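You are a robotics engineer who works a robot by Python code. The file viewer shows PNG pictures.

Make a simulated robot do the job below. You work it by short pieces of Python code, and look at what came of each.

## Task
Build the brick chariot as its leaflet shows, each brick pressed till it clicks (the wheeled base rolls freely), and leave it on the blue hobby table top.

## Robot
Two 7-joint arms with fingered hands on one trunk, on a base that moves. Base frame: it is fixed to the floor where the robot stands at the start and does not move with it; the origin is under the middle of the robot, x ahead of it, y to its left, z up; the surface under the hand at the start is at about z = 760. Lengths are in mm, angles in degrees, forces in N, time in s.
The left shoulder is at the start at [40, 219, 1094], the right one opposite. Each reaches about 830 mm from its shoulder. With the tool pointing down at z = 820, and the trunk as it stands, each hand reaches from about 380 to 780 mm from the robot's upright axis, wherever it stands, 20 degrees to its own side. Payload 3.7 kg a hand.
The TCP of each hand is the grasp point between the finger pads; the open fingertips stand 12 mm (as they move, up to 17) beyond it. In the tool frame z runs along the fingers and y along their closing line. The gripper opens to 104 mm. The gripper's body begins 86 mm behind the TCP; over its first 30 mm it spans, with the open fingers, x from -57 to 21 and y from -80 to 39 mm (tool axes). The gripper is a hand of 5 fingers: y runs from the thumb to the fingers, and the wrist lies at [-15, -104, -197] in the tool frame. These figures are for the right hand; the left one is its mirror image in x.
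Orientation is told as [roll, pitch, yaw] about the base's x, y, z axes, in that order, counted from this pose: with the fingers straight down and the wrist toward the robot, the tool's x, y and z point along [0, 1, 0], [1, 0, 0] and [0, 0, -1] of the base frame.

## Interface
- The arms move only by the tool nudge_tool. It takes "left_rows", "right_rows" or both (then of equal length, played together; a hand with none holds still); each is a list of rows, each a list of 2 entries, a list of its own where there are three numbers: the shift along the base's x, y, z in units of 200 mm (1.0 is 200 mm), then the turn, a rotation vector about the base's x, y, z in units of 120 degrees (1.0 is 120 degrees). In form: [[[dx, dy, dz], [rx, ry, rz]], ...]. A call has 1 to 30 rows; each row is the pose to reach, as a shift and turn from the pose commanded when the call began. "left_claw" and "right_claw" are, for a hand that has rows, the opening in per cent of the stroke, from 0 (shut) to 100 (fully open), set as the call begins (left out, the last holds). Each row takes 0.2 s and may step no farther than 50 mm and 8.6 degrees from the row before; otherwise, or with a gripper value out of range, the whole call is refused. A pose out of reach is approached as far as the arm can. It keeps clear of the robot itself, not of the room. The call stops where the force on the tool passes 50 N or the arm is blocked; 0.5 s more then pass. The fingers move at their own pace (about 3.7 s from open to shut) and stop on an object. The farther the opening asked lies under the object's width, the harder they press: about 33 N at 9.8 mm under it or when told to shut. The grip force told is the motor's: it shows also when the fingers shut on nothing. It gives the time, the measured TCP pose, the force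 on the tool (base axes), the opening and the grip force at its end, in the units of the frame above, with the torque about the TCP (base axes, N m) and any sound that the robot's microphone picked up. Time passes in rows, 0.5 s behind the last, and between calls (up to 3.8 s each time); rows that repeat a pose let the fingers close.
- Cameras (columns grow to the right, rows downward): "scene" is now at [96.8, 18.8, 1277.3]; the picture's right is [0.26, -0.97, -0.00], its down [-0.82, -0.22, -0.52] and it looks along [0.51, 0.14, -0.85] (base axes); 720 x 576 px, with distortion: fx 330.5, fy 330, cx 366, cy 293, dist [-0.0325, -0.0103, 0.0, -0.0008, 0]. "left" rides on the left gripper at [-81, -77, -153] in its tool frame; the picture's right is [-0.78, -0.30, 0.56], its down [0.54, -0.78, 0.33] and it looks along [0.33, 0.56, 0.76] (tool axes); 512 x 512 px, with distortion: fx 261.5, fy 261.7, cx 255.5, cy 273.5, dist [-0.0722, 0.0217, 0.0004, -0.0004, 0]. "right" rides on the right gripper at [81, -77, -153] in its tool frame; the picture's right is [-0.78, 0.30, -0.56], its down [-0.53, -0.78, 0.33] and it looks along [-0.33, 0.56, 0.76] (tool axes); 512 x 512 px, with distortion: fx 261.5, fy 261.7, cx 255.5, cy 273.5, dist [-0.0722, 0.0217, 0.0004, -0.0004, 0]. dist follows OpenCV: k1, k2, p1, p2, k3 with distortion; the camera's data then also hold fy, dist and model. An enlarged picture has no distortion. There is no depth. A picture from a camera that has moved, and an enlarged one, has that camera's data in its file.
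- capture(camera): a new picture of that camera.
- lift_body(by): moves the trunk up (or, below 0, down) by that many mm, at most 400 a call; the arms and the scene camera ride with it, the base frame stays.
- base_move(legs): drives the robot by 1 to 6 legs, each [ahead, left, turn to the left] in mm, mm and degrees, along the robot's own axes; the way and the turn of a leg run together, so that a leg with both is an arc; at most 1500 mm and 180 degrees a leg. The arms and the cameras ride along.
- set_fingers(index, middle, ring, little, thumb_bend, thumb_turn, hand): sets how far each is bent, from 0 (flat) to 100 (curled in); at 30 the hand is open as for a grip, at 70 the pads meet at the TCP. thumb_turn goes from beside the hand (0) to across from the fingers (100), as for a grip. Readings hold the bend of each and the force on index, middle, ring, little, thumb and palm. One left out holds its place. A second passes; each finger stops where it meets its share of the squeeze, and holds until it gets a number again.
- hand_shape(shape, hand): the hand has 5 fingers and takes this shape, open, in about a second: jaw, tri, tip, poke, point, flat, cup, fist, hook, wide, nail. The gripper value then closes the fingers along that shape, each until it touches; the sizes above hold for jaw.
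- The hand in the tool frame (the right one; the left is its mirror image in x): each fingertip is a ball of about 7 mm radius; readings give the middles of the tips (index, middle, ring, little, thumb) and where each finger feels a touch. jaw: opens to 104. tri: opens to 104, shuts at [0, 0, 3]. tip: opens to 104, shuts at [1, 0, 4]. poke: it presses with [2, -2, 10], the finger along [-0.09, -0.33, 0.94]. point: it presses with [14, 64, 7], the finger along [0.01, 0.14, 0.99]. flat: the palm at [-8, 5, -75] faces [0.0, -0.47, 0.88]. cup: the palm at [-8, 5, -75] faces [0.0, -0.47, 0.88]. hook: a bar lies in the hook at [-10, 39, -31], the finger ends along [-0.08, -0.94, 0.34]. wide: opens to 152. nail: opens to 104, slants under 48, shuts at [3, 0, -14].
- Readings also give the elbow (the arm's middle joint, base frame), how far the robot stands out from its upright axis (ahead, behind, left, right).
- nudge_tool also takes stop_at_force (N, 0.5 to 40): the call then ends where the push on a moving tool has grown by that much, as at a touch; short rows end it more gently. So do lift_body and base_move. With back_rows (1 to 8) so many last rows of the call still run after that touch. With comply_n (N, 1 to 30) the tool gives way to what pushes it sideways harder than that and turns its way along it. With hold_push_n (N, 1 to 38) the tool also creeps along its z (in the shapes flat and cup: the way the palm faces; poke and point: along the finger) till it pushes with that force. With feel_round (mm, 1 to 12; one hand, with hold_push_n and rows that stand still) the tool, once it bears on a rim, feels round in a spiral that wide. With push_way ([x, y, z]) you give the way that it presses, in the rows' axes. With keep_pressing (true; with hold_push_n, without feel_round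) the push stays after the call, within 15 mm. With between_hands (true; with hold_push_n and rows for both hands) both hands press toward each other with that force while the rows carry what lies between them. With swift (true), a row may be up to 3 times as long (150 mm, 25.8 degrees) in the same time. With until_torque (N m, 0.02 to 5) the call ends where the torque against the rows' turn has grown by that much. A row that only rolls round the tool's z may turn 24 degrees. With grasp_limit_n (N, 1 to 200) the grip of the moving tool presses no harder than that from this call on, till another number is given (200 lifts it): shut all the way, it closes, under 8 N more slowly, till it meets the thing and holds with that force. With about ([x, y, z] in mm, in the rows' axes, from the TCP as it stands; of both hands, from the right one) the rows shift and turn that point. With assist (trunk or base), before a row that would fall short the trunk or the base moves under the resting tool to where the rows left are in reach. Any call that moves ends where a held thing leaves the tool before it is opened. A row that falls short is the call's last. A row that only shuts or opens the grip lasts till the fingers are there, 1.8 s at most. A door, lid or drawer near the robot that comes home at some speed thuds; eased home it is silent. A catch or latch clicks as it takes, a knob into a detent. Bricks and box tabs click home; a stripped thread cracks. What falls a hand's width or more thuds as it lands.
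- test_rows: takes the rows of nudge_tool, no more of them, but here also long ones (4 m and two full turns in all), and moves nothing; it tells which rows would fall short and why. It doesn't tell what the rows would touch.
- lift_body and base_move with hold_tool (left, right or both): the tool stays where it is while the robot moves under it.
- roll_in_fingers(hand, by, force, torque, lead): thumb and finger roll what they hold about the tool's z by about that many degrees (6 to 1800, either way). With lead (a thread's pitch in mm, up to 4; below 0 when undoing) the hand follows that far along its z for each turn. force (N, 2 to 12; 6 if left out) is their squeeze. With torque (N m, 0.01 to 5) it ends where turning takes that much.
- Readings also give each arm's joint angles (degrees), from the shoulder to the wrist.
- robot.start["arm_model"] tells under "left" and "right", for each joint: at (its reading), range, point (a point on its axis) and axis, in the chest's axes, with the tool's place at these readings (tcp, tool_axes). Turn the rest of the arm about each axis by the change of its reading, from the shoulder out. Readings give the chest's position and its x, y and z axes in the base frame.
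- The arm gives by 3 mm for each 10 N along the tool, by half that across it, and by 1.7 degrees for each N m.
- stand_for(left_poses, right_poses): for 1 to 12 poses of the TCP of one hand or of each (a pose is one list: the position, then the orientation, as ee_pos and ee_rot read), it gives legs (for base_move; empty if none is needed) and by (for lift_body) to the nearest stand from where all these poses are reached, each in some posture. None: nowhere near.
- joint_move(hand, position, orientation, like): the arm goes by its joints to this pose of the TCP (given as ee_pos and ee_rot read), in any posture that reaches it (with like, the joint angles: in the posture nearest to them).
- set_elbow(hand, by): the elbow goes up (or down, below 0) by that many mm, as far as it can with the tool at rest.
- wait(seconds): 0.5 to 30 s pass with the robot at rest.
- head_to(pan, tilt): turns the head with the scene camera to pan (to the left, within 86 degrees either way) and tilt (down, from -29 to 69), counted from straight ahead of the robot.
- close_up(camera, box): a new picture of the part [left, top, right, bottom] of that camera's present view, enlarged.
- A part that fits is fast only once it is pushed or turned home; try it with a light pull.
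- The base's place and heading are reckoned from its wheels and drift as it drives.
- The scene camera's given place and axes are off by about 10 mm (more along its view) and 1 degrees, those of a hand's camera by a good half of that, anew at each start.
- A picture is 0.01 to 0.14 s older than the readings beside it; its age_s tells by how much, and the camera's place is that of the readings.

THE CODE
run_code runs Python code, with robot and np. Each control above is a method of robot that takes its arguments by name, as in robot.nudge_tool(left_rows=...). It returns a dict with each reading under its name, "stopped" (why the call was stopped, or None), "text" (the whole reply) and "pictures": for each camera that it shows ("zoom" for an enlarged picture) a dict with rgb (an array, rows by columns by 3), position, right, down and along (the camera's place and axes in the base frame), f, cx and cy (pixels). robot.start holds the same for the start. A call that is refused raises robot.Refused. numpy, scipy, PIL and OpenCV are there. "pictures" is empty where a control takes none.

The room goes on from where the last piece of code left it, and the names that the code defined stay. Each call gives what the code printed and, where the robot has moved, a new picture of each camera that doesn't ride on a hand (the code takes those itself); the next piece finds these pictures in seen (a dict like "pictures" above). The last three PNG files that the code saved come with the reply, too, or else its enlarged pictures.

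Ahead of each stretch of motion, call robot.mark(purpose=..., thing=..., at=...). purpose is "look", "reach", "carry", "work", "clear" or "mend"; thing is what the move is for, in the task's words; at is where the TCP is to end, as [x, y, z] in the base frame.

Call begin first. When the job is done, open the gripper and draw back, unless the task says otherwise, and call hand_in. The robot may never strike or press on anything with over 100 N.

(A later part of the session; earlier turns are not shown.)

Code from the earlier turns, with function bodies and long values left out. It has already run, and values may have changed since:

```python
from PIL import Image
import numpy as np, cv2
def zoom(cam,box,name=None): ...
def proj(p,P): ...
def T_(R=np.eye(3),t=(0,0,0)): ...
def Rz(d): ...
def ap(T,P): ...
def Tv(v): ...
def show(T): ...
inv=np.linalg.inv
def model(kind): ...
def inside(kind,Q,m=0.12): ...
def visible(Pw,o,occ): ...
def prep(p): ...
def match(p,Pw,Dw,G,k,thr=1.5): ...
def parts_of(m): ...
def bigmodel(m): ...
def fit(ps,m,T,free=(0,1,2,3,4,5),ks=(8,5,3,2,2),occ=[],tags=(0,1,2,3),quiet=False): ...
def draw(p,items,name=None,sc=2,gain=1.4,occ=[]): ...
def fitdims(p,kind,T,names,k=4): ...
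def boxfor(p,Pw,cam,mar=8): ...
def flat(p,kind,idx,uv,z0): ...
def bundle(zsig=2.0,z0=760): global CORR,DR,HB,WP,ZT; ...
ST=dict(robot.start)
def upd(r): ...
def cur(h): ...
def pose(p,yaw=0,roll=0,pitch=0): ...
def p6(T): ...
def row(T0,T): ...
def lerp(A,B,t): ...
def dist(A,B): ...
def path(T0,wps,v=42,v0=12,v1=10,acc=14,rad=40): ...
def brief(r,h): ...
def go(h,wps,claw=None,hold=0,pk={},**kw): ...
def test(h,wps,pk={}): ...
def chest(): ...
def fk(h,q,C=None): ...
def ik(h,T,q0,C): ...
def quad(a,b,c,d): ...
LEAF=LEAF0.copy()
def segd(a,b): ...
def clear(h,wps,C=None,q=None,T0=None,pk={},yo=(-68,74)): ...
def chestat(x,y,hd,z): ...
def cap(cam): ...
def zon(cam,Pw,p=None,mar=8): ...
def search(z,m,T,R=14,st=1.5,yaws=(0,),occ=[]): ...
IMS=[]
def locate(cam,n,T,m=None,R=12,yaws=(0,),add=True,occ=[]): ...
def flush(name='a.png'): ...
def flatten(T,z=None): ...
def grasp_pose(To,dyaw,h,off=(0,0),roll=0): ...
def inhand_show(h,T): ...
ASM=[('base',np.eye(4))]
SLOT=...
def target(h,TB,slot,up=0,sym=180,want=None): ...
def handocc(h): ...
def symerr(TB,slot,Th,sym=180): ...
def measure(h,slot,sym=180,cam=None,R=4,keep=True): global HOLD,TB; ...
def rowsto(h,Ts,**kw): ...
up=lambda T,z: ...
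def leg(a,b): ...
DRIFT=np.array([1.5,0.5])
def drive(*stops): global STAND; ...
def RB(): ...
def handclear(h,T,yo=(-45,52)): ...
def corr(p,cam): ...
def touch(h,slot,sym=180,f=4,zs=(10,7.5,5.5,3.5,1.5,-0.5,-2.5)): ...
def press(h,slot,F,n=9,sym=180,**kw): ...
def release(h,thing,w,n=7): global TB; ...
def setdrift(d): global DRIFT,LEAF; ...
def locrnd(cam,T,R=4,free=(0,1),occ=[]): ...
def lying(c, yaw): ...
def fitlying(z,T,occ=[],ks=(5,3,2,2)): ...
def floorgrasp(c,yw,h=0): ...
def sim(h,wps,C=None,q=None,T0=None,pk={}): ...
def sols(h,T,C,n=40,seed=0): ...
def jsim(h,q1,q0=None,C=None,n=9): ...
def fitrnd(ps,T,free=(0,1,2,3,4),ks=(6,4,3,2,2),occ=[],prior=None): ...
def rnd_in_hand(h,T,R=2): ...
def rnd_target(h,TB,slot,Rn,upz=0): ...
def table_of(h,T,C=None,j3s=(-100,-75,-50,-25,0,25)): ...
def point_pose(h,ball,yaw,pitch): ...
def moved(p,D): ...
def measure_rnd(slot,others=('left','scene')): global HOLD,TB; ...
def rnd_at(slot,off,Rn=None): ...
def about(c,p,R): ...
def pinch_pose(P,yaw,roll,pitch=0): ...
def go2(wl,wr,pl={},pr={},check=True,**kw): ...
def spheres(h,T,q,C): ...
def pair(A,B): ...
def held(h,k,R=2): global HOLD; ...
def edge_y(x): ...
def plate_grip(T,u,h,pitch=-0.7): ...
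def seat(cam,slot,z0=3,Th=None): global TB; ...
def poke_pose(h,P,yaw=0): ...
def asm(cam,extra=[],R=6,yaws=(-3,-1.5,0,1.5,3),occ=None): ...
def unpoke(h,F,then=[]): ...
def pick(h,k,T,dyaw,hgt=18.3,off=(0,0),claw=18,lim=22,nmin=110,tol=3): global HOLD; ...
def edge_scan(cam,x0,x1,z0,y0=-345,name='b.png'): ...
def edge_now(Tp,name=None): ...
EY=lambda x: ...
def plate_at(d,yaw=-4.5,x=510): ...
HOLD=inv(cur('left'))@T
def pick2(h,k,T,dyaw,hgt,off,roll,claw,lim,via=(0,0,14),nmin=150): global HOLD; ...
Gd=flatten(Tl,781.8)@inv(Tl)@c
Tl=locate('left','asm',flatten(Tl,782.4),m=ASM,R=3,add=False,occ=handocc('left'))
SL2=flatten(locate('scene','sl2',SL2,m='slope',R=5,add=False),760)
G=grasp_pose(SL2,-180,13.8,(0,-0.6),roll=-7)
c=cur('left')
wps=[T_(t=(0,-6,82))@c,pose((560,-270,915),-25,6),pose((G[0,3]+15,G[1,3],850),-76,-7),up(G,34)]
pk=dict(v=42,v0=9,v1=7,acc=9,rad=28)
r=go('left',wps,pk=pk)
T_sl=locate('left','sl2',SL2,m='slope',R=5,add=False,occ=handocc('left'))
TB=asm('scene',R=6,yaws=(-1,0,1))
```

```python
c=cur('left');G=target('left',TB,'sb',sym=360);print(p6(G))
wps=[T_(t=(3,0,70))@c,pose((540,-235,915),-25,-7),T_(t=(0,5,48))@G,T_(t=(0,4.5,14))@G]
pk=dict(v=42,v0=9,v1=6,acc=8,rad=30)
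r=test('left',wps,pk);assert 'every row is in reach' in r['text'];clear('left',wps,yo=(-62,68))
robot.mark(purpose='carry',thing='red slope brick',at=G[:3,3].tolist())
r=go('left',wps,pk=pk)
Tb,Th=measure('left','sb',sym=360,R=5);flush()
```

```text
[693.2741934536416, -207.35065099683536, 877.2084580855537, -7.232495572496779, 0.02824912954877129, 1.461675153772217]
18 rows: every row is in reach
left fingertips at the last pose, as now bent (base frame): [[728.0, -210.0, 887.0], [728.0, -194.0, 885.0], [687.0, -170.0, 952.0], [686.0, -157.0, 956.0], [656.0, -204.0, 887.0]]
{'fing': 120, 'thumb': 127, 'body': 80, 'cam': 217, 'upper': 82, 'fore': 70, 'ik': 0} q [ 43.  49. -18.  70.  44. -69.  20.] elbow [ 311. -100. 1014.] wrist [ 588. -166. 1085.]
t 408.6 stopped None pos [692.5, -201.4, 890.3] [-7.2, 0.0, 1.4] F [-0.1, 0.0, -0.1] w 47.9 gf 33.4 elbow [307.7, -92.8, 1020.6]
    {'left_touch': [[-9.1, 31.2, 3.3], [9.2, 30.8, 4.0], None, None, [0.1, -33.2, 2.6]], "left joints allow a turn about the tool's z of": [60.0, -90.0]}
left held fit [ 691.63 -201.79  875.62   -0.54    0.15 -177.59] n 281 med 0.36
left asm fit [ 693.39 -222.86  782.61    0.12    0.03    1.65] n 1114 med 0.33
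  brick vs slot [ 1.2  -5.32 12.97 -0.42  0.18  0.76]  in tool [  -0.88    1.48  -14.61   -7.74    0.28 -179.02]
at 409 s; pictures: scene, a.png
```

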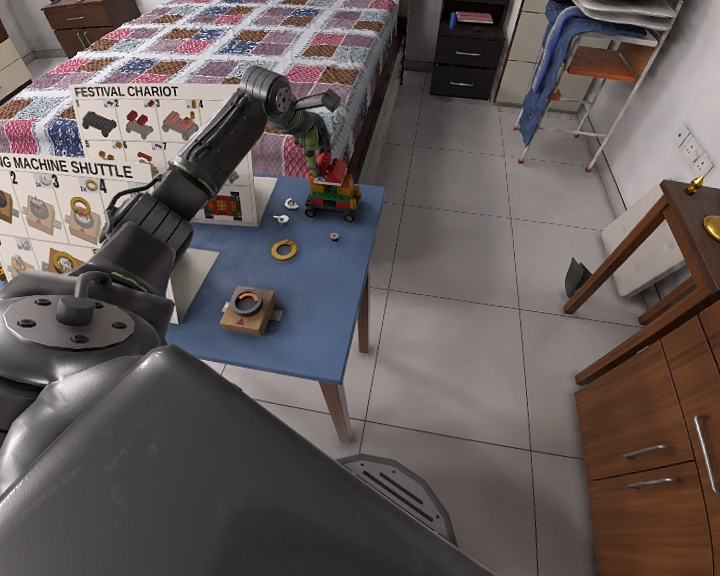

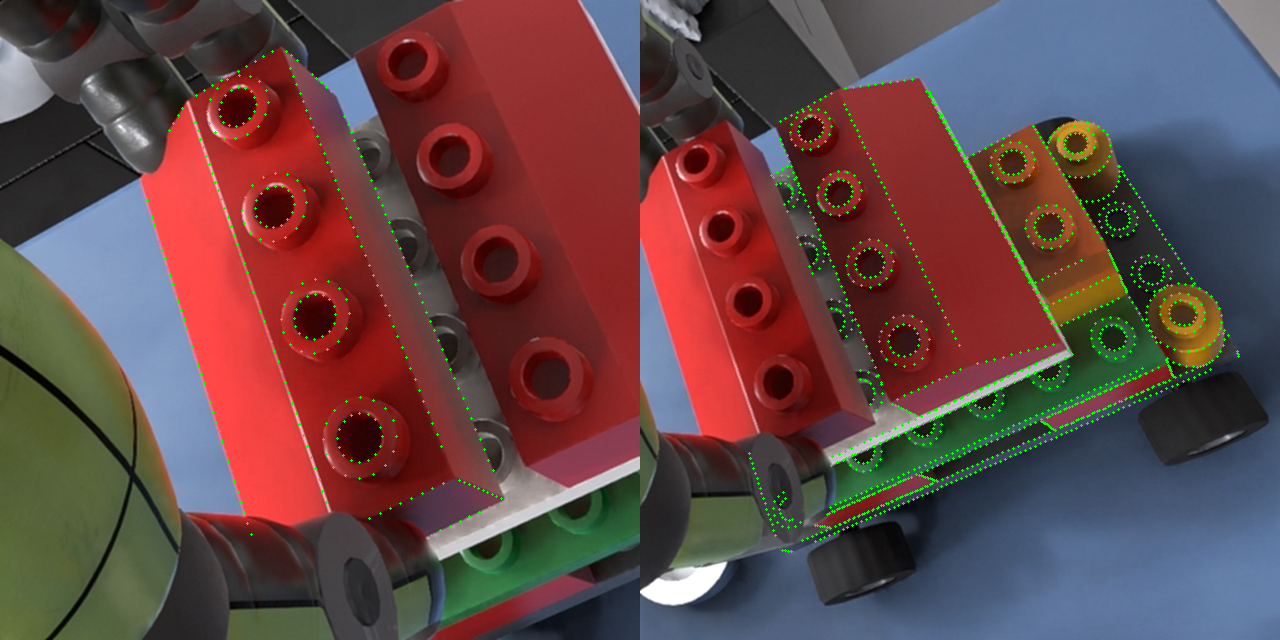

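```python
G=target('left',TB,'sb',sym=360)
r=rowsto('left',[T_(t=(0,3,10))@G,T_(t=(0,1.2,8))@G,T_(t=(0,0.3,6.8))@G])
Tb,Th=measure('left','sb',sym=360,R=3);e=show(symerr(Tb,'sb',Th,360))
if abs(e[5])<0.8 and abs(e[0])<2 and abs(e[1])<2 and e[2]>4.6:
    IMS.clear();e=touch('left','sb',sym=360,zs=(5.5,4,2.5,1,-0.5,-2),f=3.5);print(e)
flush()
```

```text
t 409.6 stopped None pos [693.2, -206.2, 883.4] [-7.7, 0.0, 1.0] F [0.3, 0.4, 0.5] w 48.1 gf 33.1 elbow [307.6, -92.3, 1019.0]
    {'left_touch': [[-8.5, 31.7, 4.1], [9.6, 30.7, 2.9], None, None, [1.0, -32.8, 3.1]], "left joints allow a turn about the tool's z of": [60.0, -90.0]}
left held fit [ 692.44 -206.45  868.62   -0.12    0.32 -179.33] n 279 med 0.46
left asm fit [ 692.36 -222.81  781.83    0.15   -0.03    1.74] n 1085 med 0.34
  brick vs slot [-0.63 -0.58  6.74  0.04  0.3  -1.07]  in tool [ -0.76   1.75 -14.68  -7.82   0.28 179.63]
at 410 s; pictures: scene, a.png
```

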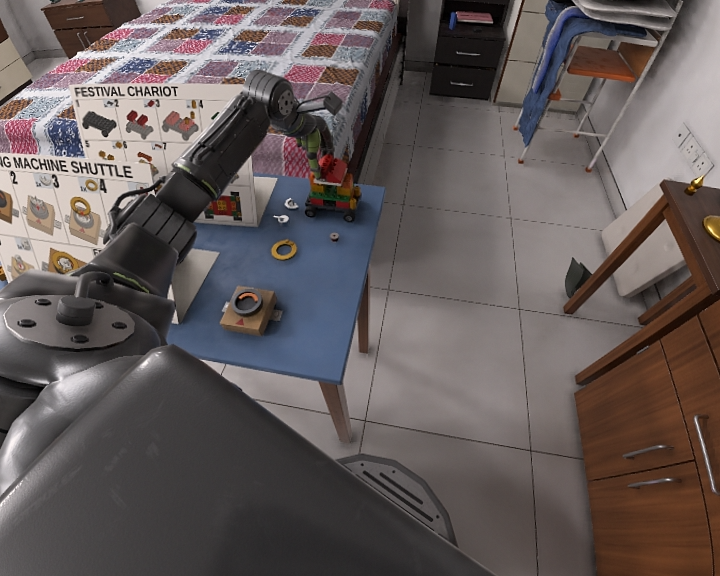

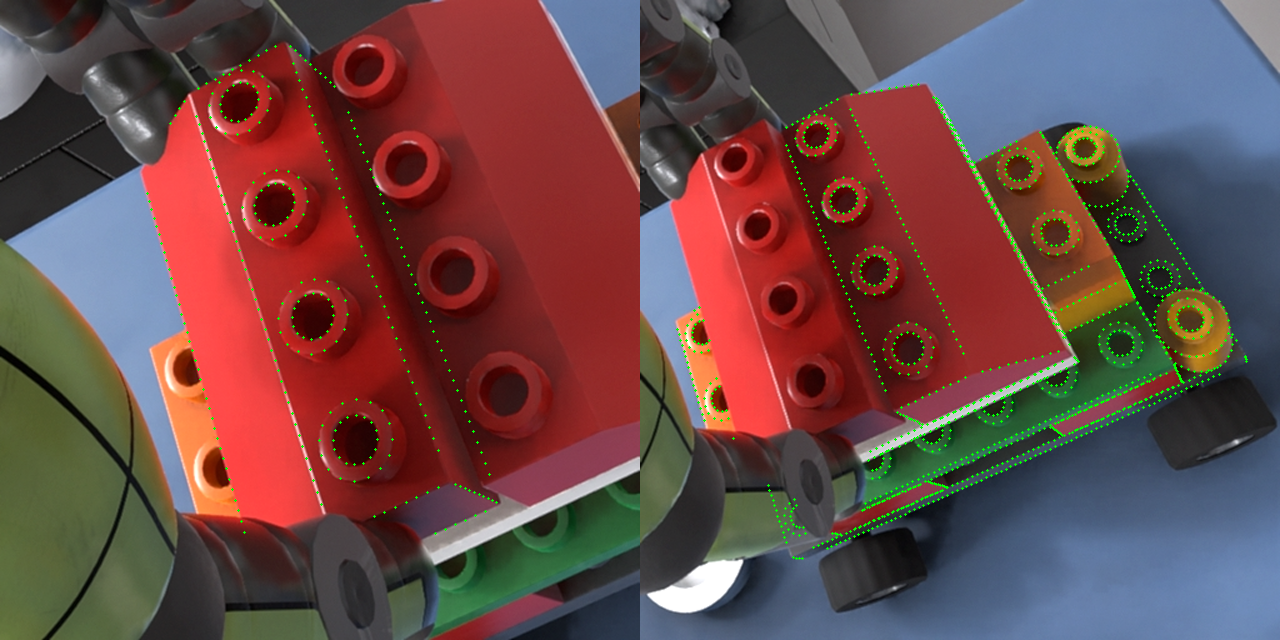

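```python
HOLD=HOLD@T_(Rz(0.5))
e=touch('left','sb',sym=360,zs=(5.5,4,2.5,1,-0.5,-2),f=3.5);print(e);flush()
```

```text
t 411.3 stopped stopped in row 6 (left hand): the force on the tool changed by as much as was asked; the commanded pose now lies on the row's line, as far along as the tool got pos [693.9, -207.8, 879.5] [-7.5, 0.4, 1.4] F [-0.6, 0.0, 1.6] w 48.1 gf 33.2 elbow [309.0, -99.6, 1014.7]
    {'left_touch': [[-9.2, 30.9, 3.5], [9.0, 30.7, 4.4], None, None, [0.1, -32.5, 2.6]], "left joints allow a turn about the tool's z of": [60.0, -90.0], 'stopped in row 6 (left hand)': "the force on the tool changed by as much as was asked; the commanded pose now lies on the row's line, as far along as the tool got"}
left held fit [ 692.87 -208.37  864.96   -0.22   -0.08 -178.33] n 283 med 0.45
left asm fit [ 693.21 -224.3   781.89    0.14    0.03    1.72] n 1092 med 0.34
  brick vs slot [-0.09 -0.14  3.03 -0.08 -0.05 -0.05]  in tool [  -0.94    1.36  -14.5    -7.72    0.36 -179.77]
[-0.09 -0.14  3.03 -0.08 -0.05 -0.05]
at 411 s; pictures: scene, a.png
```

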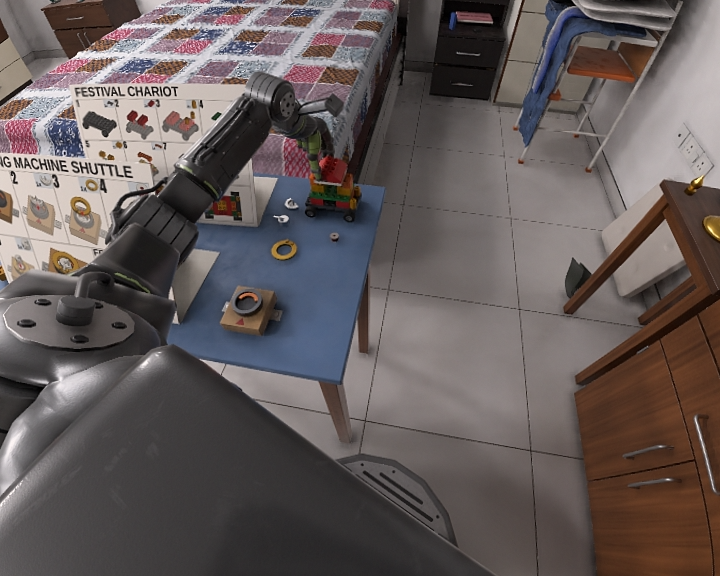

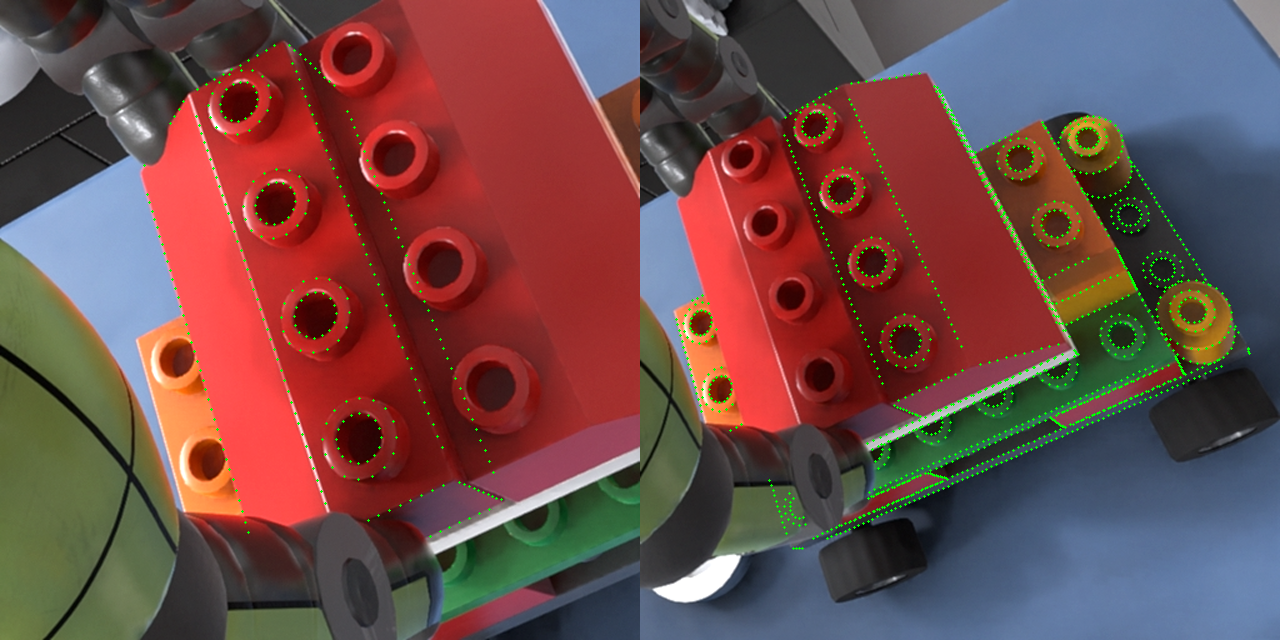

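```python
robot.mark(purpose='work',thing='red slope brick',at=target('left',TB,'sb',sym=360)[:3,3].tolist())
r,e=press('left','sb',29,n=8,sym=360,push_way=[0,0,-1]);print(e,r.get('heard'))
if r.get('heard')=='click':
    ASM.append(SLOT['sb']);c=cur('left')
    robot.mark(purpose='clear',thing='red slope brick',at=(c[:3,3]+[0,0,50]).tolist())
    r=rowsto('left',[c]*7,hold_push_n=1,push_way=[0,0,-1])
flush()
```

```text
t 413.1 stopped None pos [695.1, -208.9, 874.9] [-8.0, -0.6, 1.5] F [-0.4, -0.1, 26.8] w 48.1 gf 33.2 elbow [310.8, -100.3, 1013.9]
    {'left_mean force': [-0.54, -0.08, 19.19], 'left_touch': [[-9.7, 30.9, 3.9], [9.4, 30.7, 3.4], None, None, [-0.2, -34.7, 1.9]], 'right_mean force': [-0.02, 0.13, -0.26], "left joints allow a turn about the tool's z of": [60.0, -90.0], 'heard': 'click'}
[17.4, 16.7, 0.0, 0.0, 34.6, 0.0]
left held fit [ 693.83 -209.61  861.84   -0.32    0.38 -178.2 ] n 258 med 0.49
left asm fit [ 694.03 -225.77  782.48    0.03   -0.04    1.8 ] n 1065 med 0.34
  brick vs slot [-0.36 -0.2  -0.65 -0.29  0.35 -0.  ]  in tool [  -1.43    1.15  -13.02   -8.32   -0.17 -179.67]
[-0.36 -0.2  -0.65 -0.29  0.35 -0.  ] click
t 414.7 stopped None pos [694.0, -207.4, 875.8] [-7.5, 0.2, 1.4] F [2.0, -0.5, 1.6] w 48.0 gf 33.5 elbow [308.1, -97.6, 1016.7]
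    {'left_mean force': [1.09, -0.08, 8.15], 'left_touch': [[-10.0, 29.4, 4.6], [9.6, 30.7, 2.5], None, None, [-0.4, -32.8, 3.1]], 'right_mean force': [-0.11, -0.12, -0.1], "left joints allow a turn about the tool's z of": [60.0, -90.0]}
at 415 s; pictures: scene, a.png
```

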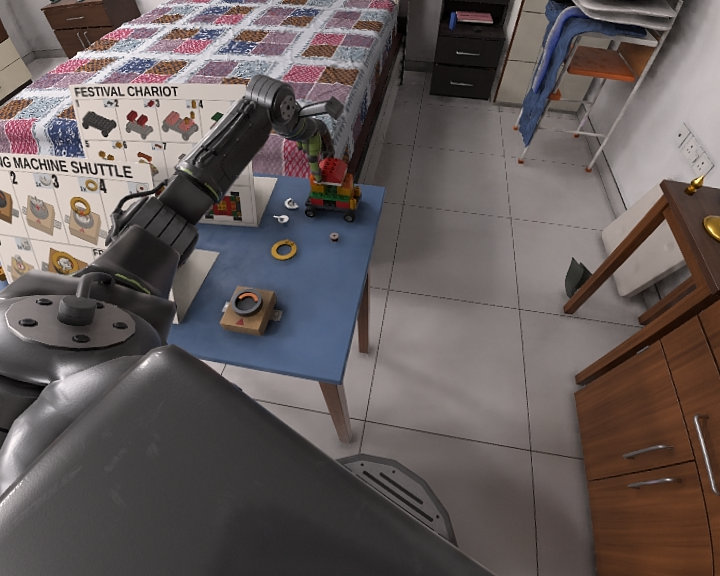

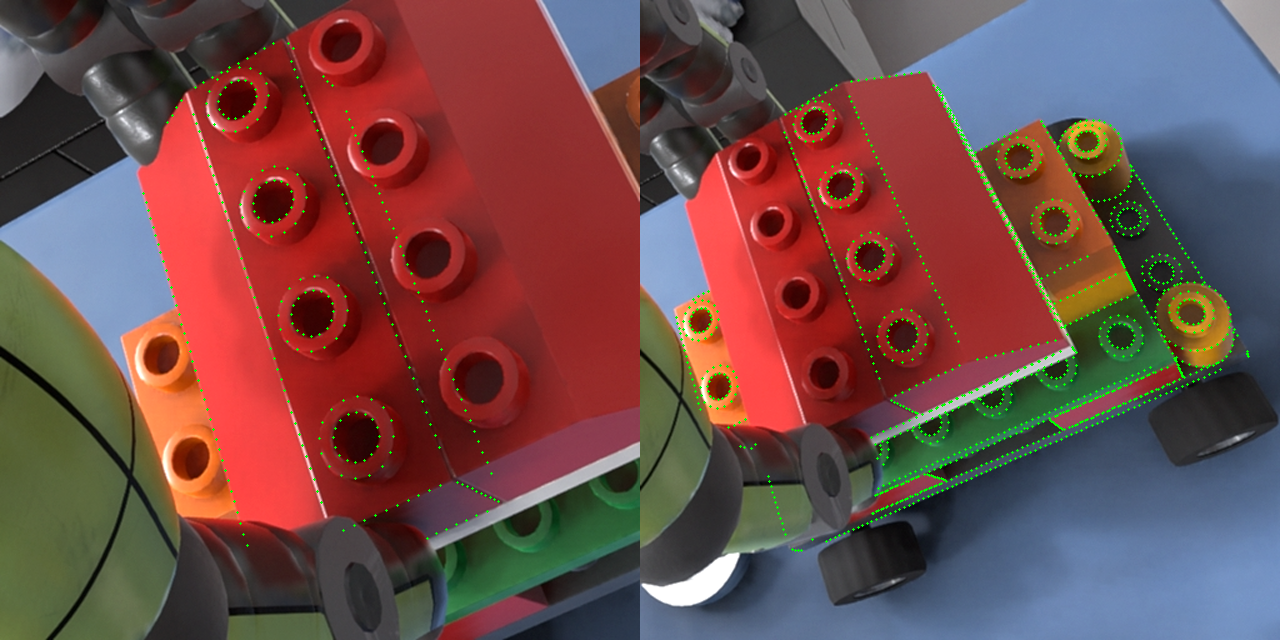

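```python
r=go('left',[],claw=72,hold=1)
TB=locate('left','asm',TB,m=ASM,R=5,add=False,occ=handocc('left'));print(ST['left_fingertips'],ST['left_finger forces']);flush()
c=cur('left');REL=pose((520,380,1090),0);Cp=RB()@REL
wps=[up(c,60),pose((660,-240,1020),-8),Cp]
test('left',wps);q1=clear('left',wps)
for st in [(-35,20,-20),(-35,80,-20),(-35,140,-20),(-35,200,-20),(-35,80,-10),(-35,140,-10),(-35,20,0),(-35,100,0)]:
    for dy in (-90,):
        GA=grasp_pose(T_(t=(*DRIFT,0))@WP['y3'],dy,19)
        print(st,dy,end=' ')
        B=T_(Rz(st[2]),(st[0],st[1],0))
        clear('left',[T_(t=(30,30,300))@GA,T_(t=(0,10,100))@GA,GA],C=chestat(*st,1158),q=q1,T0=B@REL,yo=(-45,52))
```

```text
t 416.2 stopped None pos [693.3, -207.0, 875.9] [-7.4, 0.6, 1.4] F [0.8, 0.8, 0.1] w 73.0 gf 0.0 elbow [308.0, -99.4, 1015.1]
    {'left_mean force': [0.77, 0.0, 0.66], 'right_mean force': [-0.08, 0.14, -0.22], "left joints allow a turn about the tool's z of": [60.0, -90.0]}
left asm fit [ 692.6  -223.29  782.81    0.21    0.08    1.76] n 1382 med 0.36
[[-9.4, 43.5, 3.7], [8.2, 43.5, 4.4], [24.7, -6.9, -58.0], [36.7, -10.1, -63.5], [-0.3, -43.9, 3.1]] [0.0, 0.0, 0.0, 0.1, 0.0, 0.1]
9 rows: every row is in reach
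left fingertips at the last pose, as now bent (base frame): [[623.0, -311.0, 1085.0], [629.0, -294.0, 1085.0], [588.0, -261.0, 1147.0], [591.0, -250.0, 1153.0], [545.0, -272.0, 1086.0]]
{'fing': 123, 'thumb': 130, 'body': 83, 'cam': 219, 'upper': 81, 'fore': 72, 'ik': 0} q [  62.   53.  -22.   97.   58. -101.   19.] elbow [ 338.  -94. 1082.] wrist [ 494. -236. 1287.]
(-35, 20, -20) -90 {'fing': 5, 'thumb': 46, 'body': 11, 'cam': 128, 'upper': 67, 'fore': 83, 'ik': 0} q [-28.  32.  60.  94.  77. -92. -71.] elbow [ 31. 425. 925.] wrist [287. 561. 976.]
(-35, 80, -20) -90 {'fing': 5, 'thumb': 46, 'body': 11, 'cam': 128, 'upper': 74, 'fore': 85, 'ik': 0} q [-26.  26.  56. 106.  72. -92. -63.] elbow [ 22. 457. 904.] wrist [287. 561. 976.]
(-35, 140, -20) -90 {'fing': 5, 'thumb': 46, 'body': 11, 'cam': 128, 'upper': 102, 'fore': 104, 'ik': 0} q [-24.  20.  51. 116.  66. -92. -57.] elbow [ 16. 488. 887.] wrist [287. 561. 976.]
(-35, 200, -20) -90 {'fing': 5, 'thumb': 46, 'body': 11, 'cam': 128, 'upper': 142, 'fore': 135, 'ik': 0} q [-24.  17.  43. 123.  60. -90. -49.] elbow [ 12. 528. 878.] wrist [287. 561. 976.]
(-35, 80, -10) -90 {'fing': 5, 'thumb': 46, 'body': 11, 'cam': 128, 'upper': 152, 'fore': 136, 'ik': 0} q [-13.  29.  42. 104.  66. -95. -62.] elbow [ 25. 460. 890.] wrist [287. 561. 976.]
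(-35, 140, -10) -90 {'fing': 5, 'thumb': 46, 'body': 11, 'cam': 128, 'upper': 183, 'fore': 136, 'ik': 0} q [-14.  26.  35. 113.  63. -91. -53.] elbow [ 14. 505. 882.] wrist [287. 561. 976.]
(-35, 20, 0) -90 {'fing': 5, 'thumb': 46, 'body': 11, 'cam': 128, 'upper': 206, 'fore': 136, 'ik': 0} q [ -3.  45.  21.  88.  77. -85. -65.] elbow [ 11. 468. 937.] wrist [287. 561. 976.]
(-35, 100, 0) -90 {'fing': 5, 'thumb': 46, 'body': 11, 'cam': 128, 'upper': 238, 'fore': 136, 'ik': 0} q [ -6.  42.  14. 102.  73. -79. -52.] elbow [ -2. 537. 926.] wrist [287. 561. 976.]
at 416 s; pictures: scene, a.png
```

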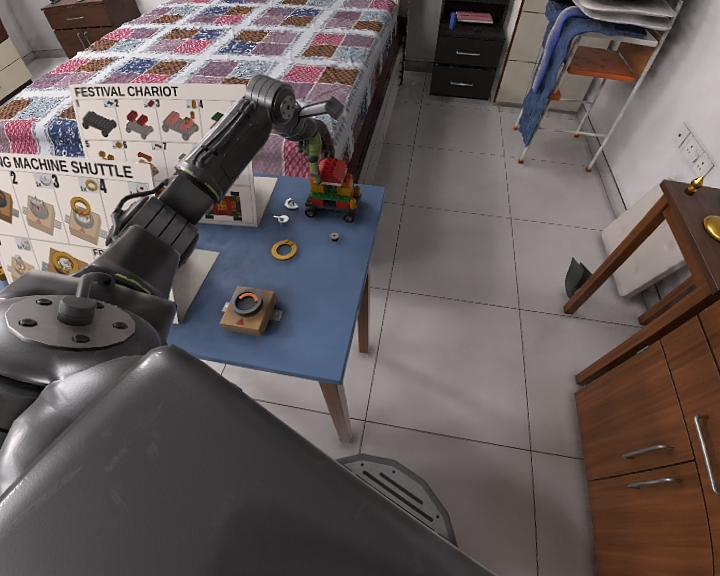

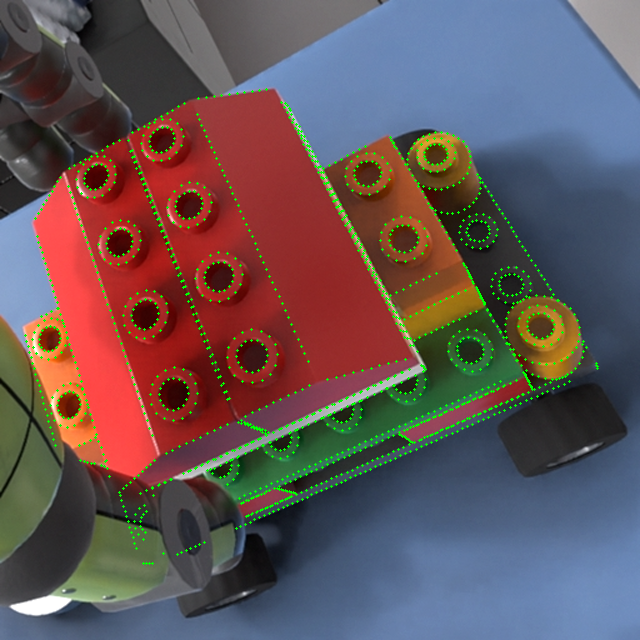

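```python
Ty3n=flatten(T_(t=(*DRIFT,0))@WP['y3'],760)
for st in [(-35,100,-20),(-35,180,-20),(-35,100,-8)]:
    for dy,ro,pi in ((0,0,0),(0,-8,0),(0,-6,-4),(-90,-8,0),(-90,-8,-5),(-90,0,-6)):
        GA=pose(ap(Ty3n,[0,0,17]),show(Ty3n)[5]+dy,ro,pi)
        print(st,dy,ro,pi,end=' ')
        B=T_(Rz(st[2]),(st[0],st[1],0))
        clear('left',[T_(t=(10,50,300))@GA,T_(t=(0,30,100))@GA,GA],C=chestat(*st,1158),q=q1,T0=B@REL,yo=(-45,52))
```

```text
(-35, 100, -20) 0 0 0 {'fing': 41, 'thumb': 15, 'body': 7, 'cam': 24, 'upper': 80, 'fore': 88, 'ik': 0} q [-49.  40.  28. 133.  11. -77.  74.] elbow [ -9. 551. 991.] wrist [251. 416. 974.]
(-35, 100, -20) 0 -8 0 {'fing': 47, 'thumb': 16, 'body': 12, 'cam': 40, 'upper': 80, 'fore': 89, 'ik': 0} q [-42.  20.  37. 132.  15. -72.  53.] elbow [-55. 469. 928.] wrist [234. 437. 970.]
(-35, 100, -20) 0 -6 -4 {'fing': 42, 'thumb': 15, 'body': 10, 'cam': 41, 'upper': 80, 'fore': 89, 'ik': 0} q [-42.  19.  34. 133.   7. -70.  54.] elbow [-61. 463. 926.] wrist [228. 423. 964.]
(-35, 100, -20) -90 -8 0 {'fing': 15, 'thumb': 48, 'body': 19, 'cam': 125, 'upper': 81, 'fore': 89, 'ik': 0} q [-28.  31.  51. 103.  78. -91. -57.] elbow [ 29. 499. 920.] wrist [308. 578. 970.]
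(-35, 100, -20) -90 -8 -5 {'fing': 16, 'thumb': 47, 'body': 22, 'cam': 134, 'upper': 81, 'fore': 89, 'ik': 0} q [-26.  28.  54. 101.  80. -93. -61.] elbow [ 30. 482. 906.] wrist [297. 591. 960.]
(-35, 100, -20) -90 0 -6 {'fing': 9, 'thumb': 47, 'body': 17, 'cam': 136, 'upper': 81, 'fore': 89, 'ik': 0} q [-24.  21.  58. 107.  74. -93. -67.] elbow [ 19. 451. 888.] wrist [274. 576. 962.]
(-35, 180, -20) 0 0 0 {'fing': 41, 'thumb': 15, 'body': 7, 'cam': 24, 'upper': 125, 'fore': 94, 'ik': -24} q [-66. 108.   7. 138.  18. -79. 150.] elbow [ 272.  623. 1181.] wrist [251. 416. 974.]
(-35, 180, -20) 0 -8 0 {'fing': 47, 'thumb': 16, 'body': 12, 'cam': 40, 'upper': 125, 'fore': 109, 'ik': -28} q [-41.  32.  16. 139.   2. -81.  76.] elbow [-15. 590. 944.] wrist [234. 437. 970.]
(-35, 180, -20) 0 -6 -4 {'fing': 42, 'thumb': 15, 'body': 10, 'cam': 41, 'upper': 126, 'fore': 110, 'ik': -37} q [-40.  31.  12. 139.  -6. -82.  77.] elbow [-16. 585. 939.] wrist [228. 423. 964.]
(-35, 180, -20) -90 -8 0 {'fing': 15, 'thumb': 48, 'body': 19, 'cam': 125, 'upper': 128, 'fore': 123, 'ik': 0} q [-24.  23.  44. 115.  69. -92. -47.] elbow [ 28. 538. 891.] wrist [308. 578. 970.]
(-35, 180, -20) -90 -8 -5 {'fing': 16, 'thumb': 49, 'body': 22, 'cam': 134, 'upper': 128, 'fore': 124, 'ik': 0} q [-22.  19.  48. 114.  71. -94. -53.] elbow [ 25. 516. 879.] wrist [297. 591. 960.]
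(-35, 180, -20) -90 0 -6 {'fing': 9, 'thumb': 48, 'body': 17, 'cam': 136, 'upper': 128, 'fore': 124, 'ik': 0} q [-22.  13.  51. 119.  65. -92. -59.] elbow [ 10. 488. 869.] wrist [274. 576. 962.]
(-35, 100, -8) 0 0 0 {'fing': 41, 'thumb': 15, 'body': 7, 'cam': 24, 'upper': 175, 'fore': 94, 'ik': 0} q [-25.  45.   8. 128.  10. -84.  69.] elbow [-10. 548. 949.] wrist [251. 416. 974.]
(-35, 100, -8) 0 -8 0 {'fing': 47, 'thumb': 16, 'body': 12, 'cam': 40, 'upper': 176, 'fore': 109, 'ik': 0} q [-27.  32.  19. 128.  12. -77.  57.] elbow [-48. 498. 913.] wrist [234. 437. 970.]
(-35, 100, -8) 0 -6 -4 {'fing': 42, 'thumb': 15, 'body': 10, 'cam': 41, 'upper': 176, 'fore': 110, 'ik': 0} q [-28.  31.  16. 130.   5. -75.  59.] elbow [-52. 496. 913.] wrist [228. 423. 964.]
(-35, 100, -8) -90 -8 0 {'fing': 15, 'thumb': 48, 'body': 19, 'cam': 125, 'upper': 177, 'fore': 139, 'ik': 0} q [-10.  34.  33.  99.  71. -94. -55.] elbow [ 33. 500. 902.] wrist [308. 578. 970.]
(-35, 100, -8) -90 -8 -5 {'fing': 16, 'thumb': 49, 'body': 22, 'cam': 134, 'upper': 177, 'fore': 152, 'ik': 0} q [ -9.  31.  37.  98.  73. -95. -59.] elbow [ 31. 487. 893.] wrist [297. 591. 960.]
(-35, 100, -8) -90 0 -6 {'fing': 9, 'thumb': 48, 'body': 17, 'cam': 136, 'upper': 178, 'fore': 151, 'ik': 0} q [-11.  25.  41. 104.  68. -94. -64.] elbow [ 17. 461. 878.] wrist [274. 576. 962.]
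at 416 s; pictures: none, as the robot has not moved
```

```python
c=cur('left');Cp=RB()@REL
wps=[T_(t=(0,3,60))@c,pose((660,-240,1020),-8),Cp]
r=test('left',wps);assert 'every row is in reach' in r['text']
robot.mark(purpose='reach',thing='yellow 2x2 top brick',at=ap(Ty3n,[0,0,19]).tolist())
r=go('left',wps,pk=dict(v=45,v0=11,v1=14,acc=13,rad=30))
TB_before=asm('scene');DR_Q=DRIFT.copy()
assert cur('left')[2,3]>1080 and cur('right')[2,3]>1080
r=drive((-38,120,-13))
TY3=locate('scene','y3',T_(t=(-5,3,0))@Ty3n,m='yel',R=16,yaws=(-3,0,3),add=False)
setdrift(TY3[:2,3]-WP['y3'][:2,3]);print(DRIFT);flush()
S=cap('scene');im=np.array(S['rgb']).copy()
for p_ in proj(S,LEAF[::3]): cv2.circle(im,(int(round(p_[0])),int(round(p_[1]))),1,(0,255,0),-1)
Image.fromarray(cv2.resize(im,None,fx=1.4,fy=1.4)).save('b.png')
```

```text
9 rows: every row is in reach
left fingertips at the last pose, as now bent (base frame): [[623.0, -311.0, 1085.0], [629.0, -294.0, 1085.0], [588.0, -261.0, 1147.0], [591.0, -250.0, 1153.0], [545.0, -272.0, 1086.0]]
t 418.6 stopped None pos [586.3, -287.6, 1089.4] [-0.3, -0.1, -21.2] F [0.3, -0.4, -0.4] w 73.1 gf 0.1 elbow [338.1, -95.6, 1079.9]
    {"left joints allow a turn about the tool's z of": [90.0, -140.0]}
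scene asm fit [ 692.38 -223.77  782.83    0.08    0.01    1.83] n 1844 med 0.29
leg [-171.  550.] 8.0 table leg clearance 36
t 422.5 None [-39.1, 124.4, -12.9] None
scene y3 fit [326.36 471.14 759.57  -0.1   -0.29  40.51] n 237 med 0.27
[-16.16   9.19]
at 422 s; pictures: scene, a.png, b.png
```

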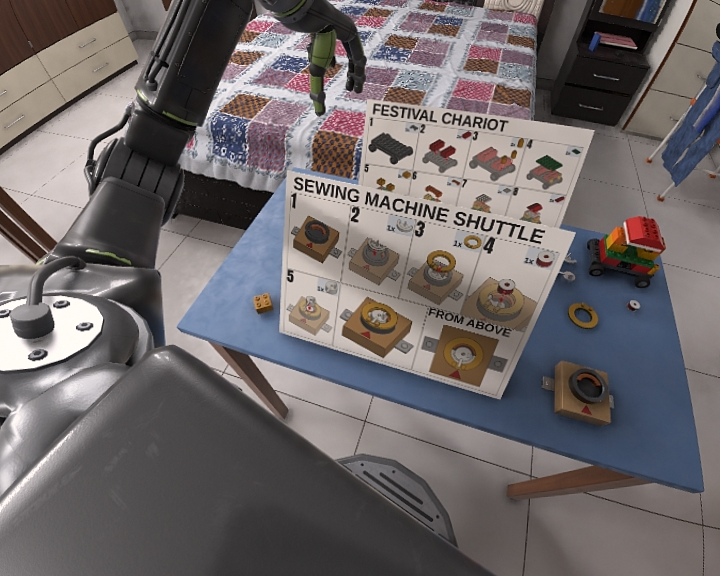

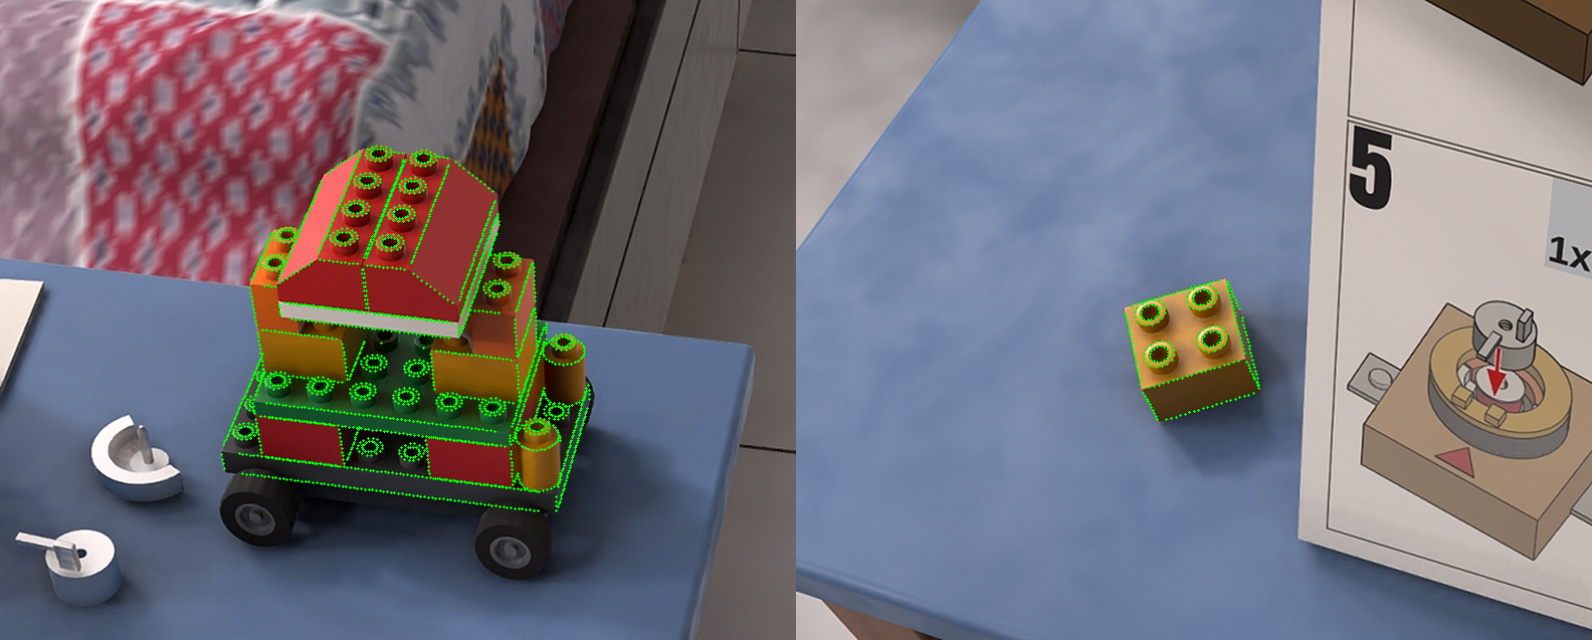

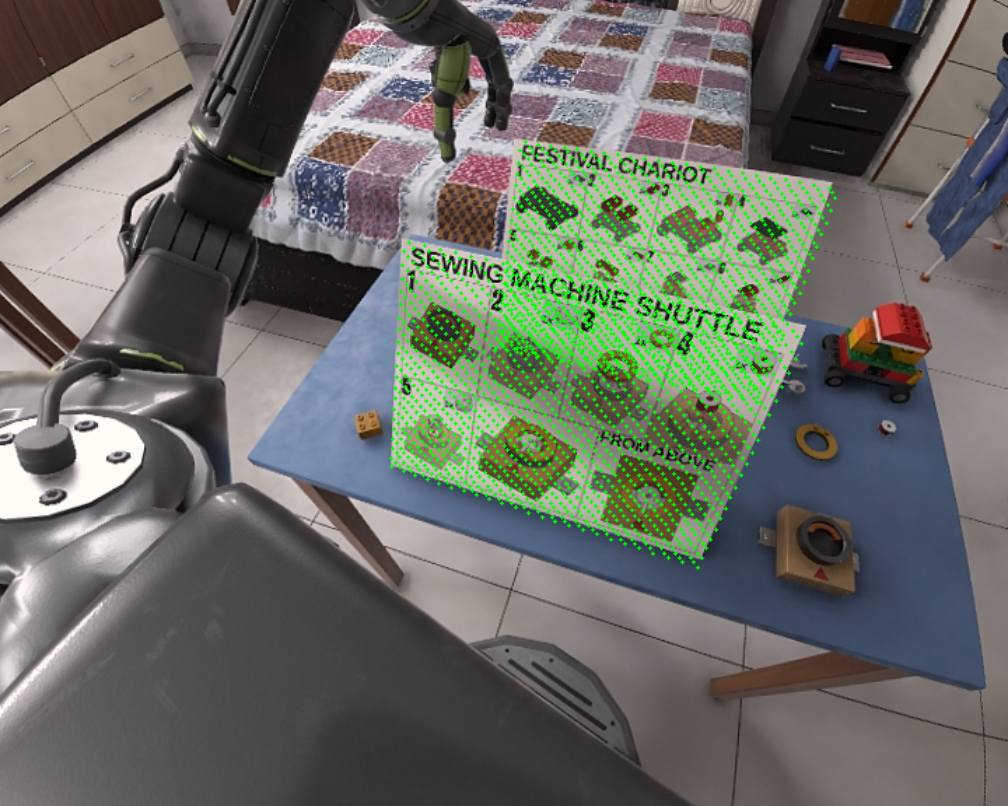

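```python
TY3=flatten(TY3,760)
def g3(T,h=19.4): T=flatten(T);return pose(ap(T,[0.5,0,h]),show(T)[5]-90,-8,-1.5)
G=g3(TY3)
wps=[pose((400,525,1040),-35,-6,-1),T_(t=(-2,32,110))@G,T_(t=(-1,9,32))@G]
pk=dict(v=38,v0=12,v1=6,acc=9,rad=40)
r=test('left',wps+[up(G,16),G],pk);assert 'every row is in reach' in r['text'];clear('left',wps,yo=(-55,62));clear('left',wps+[up(G,16),G],yo=(-45,52))
robot.mark(purpose='reach',thing='yellow 2x2 top brick',at=G[:3,3].tolist())
r=go('left',wps,claw=42,pk=pk)
T=locate('left','y3',TY3,m='yel',R=5,add=False,occ=handocc('left'));flush()
zoom('scene',[190,190,340,345],'b.png');
```

```text
17 rows: every row is in reach
left fingertips at the last pose, as now bent (base frame): [[348.0, 432.0, 778.0], [362.0, 443.0, 776.0], [346.0, 498.0, 830.0], [354.0, 507.0, 836.0], [298.0, 504.0, 775.0]]
{'fing': 12, 'thumb': 42, 'body': 25, 'cam': 147, 'upper': 142, 'fore': 134, 'ik': 0} q [ -12.   27.   48.  109.   70. -104.  -52.] elbow [ 37. 493. 883.] wrist [ 287.  591. 1002.]
{'fing': 13, 'thumb': 44, 'body': 19, 'cam': 128, 'upper': 142, 'fore': 134, 'ik': 0} q [ -13.   24.   45.  107.   67. -100.  -55.] elbow [ 29. 480. 877.] wrist [288. 582. 970.]
t 426.2 stopped None pos [325.8, 479.8, 810.9] [-7.9, -1.7, -49.4] F [0.6, 1.5, -0.5] w 42.3 gf 0.2 elbow [1.9, 547.9, 934.3]
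    {"left joints allow a turn about the tool's z of": [160.0, -110.0]}
left y3 fit [326.22 470.58 758.33  -0.09  -0.18  40.36] n 222 med 0.33
at 426 s; pictures: scene, a.png, b.png
```

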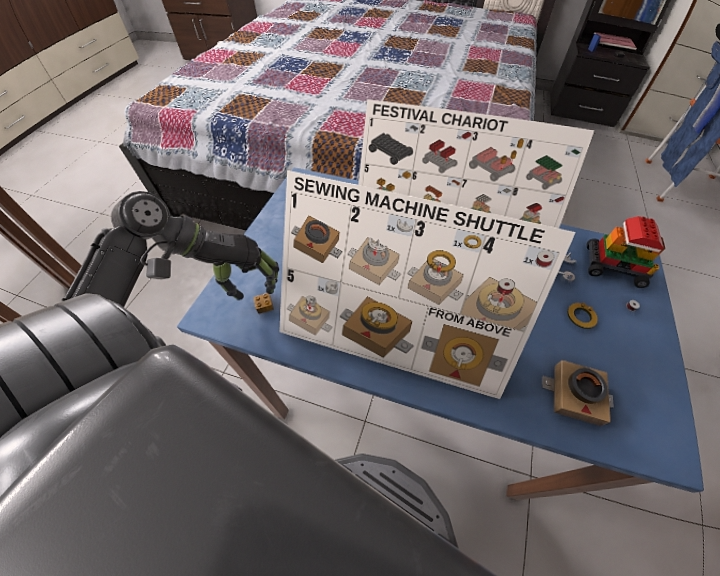

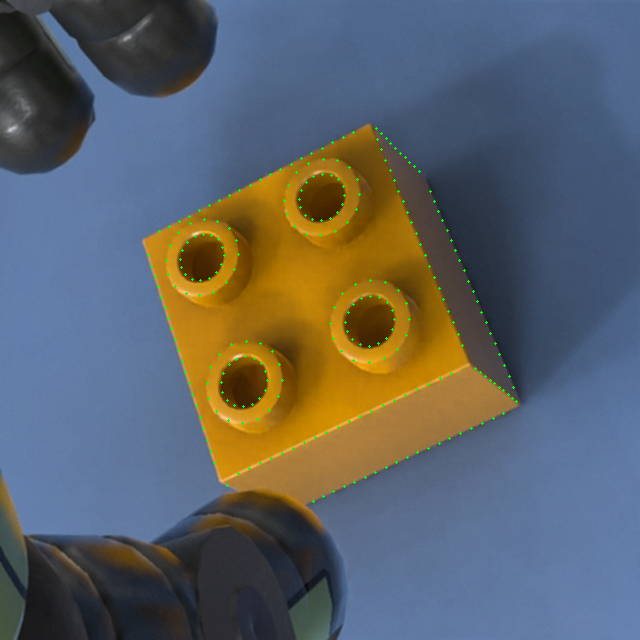

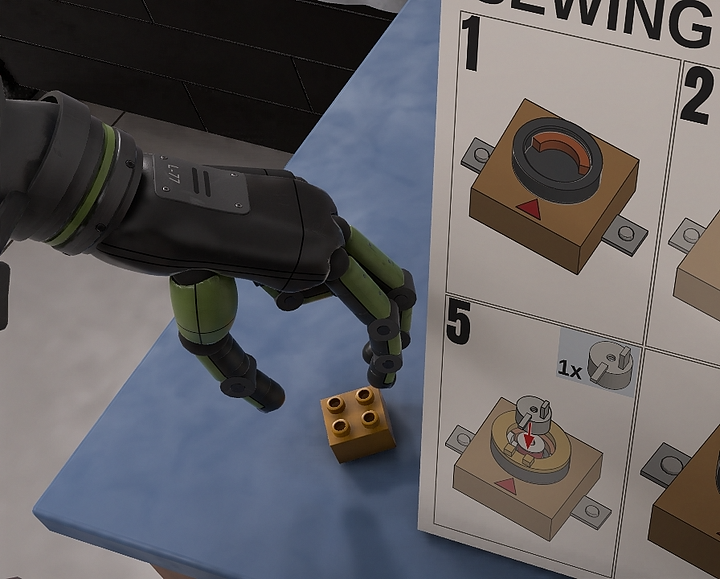

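```python
G=g3(T,19.7)
r=go('left',[up(G,19),G],pk=dict(v=11,v0=7,v1=4,acc=4,rad=4))
T=locate('left','y3',T,m='yel',R=3,add=False,occ=handocc('left'));e=g3(T,19.5)[:3,3]-cur('left')[:3,3];print('to go',e,ST['left_finger forces'])
assert np.abs(e).max()<3 and max(ST['left_finger forces'])<0.5
if np.abs(e).max()>0.9:
    r=go('left',[T_(t=e)@cur('left')],claw=16,hold=3,grasp_limit_n=22)
else: r=go('left',[],claw=16,hold=3,grasp_limit_n=22)
HOLD=inv(cur('left'))@T;held('left','yel',R=3);print(ap(inv(HOLD),np.array(ST['left_fingertips']))[[0,1,4]].round(1));flush()
```

```text
t 427.6 stopped None pos [326.7, 470.3, 780.4] [-7.9, -1.7, -49.4] F [-0.1, 0.8, -1.0] w 42.3 gf 0.1 elbow [-1.0, 540.9, 924.5]
    {"left joints allow a turn about the tool's z of": [160.0, -160.0]}
left y3 fit [326.3  470.31 759.49  -0.41   0.07  40.3 ] n 222 med 0.31
to go [-0.02  0.33 -1.41] [0.0, 0.0, 0.0, 0.0, 0.0, 0.0]
t 429.3 stopped None pos [326.7, 471.1, 778.4] [-7.8, -1.7, -49.4] F [-0.3, -0.3, 0.8] w 25.0 gf 22.2 elbow [-0.6, 542.2, 925.4]
    {'left_mean force': [-0.02, 0.06, 0.32], 'left_touch': [[-9.3, 15.3, 3.4], [8.5, 16.6, 3.9], None, None, [0.4, -15.8, 2.8]], 'right_mean force': [0.08, -0.08, 0.14], "left joints allow a turn about the tool's z of": [160.0, -160.0]}
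left held fit [327.25 470.82 759.07  -0.46  -0.26  39.53] n 185 med 0.31
   in tool [ -0.     2.86 -19.13   1.39  -8.03  88.91] [11.0, 10.2, 0.1, 0.1, 21.2, 0.0]
[[ -9.5 -19.6  16.8]
 [  7.2 -19.7  14.7]
 [  0.4  21.   15.9]]
at 429 s; pictures: scene, a.png
```

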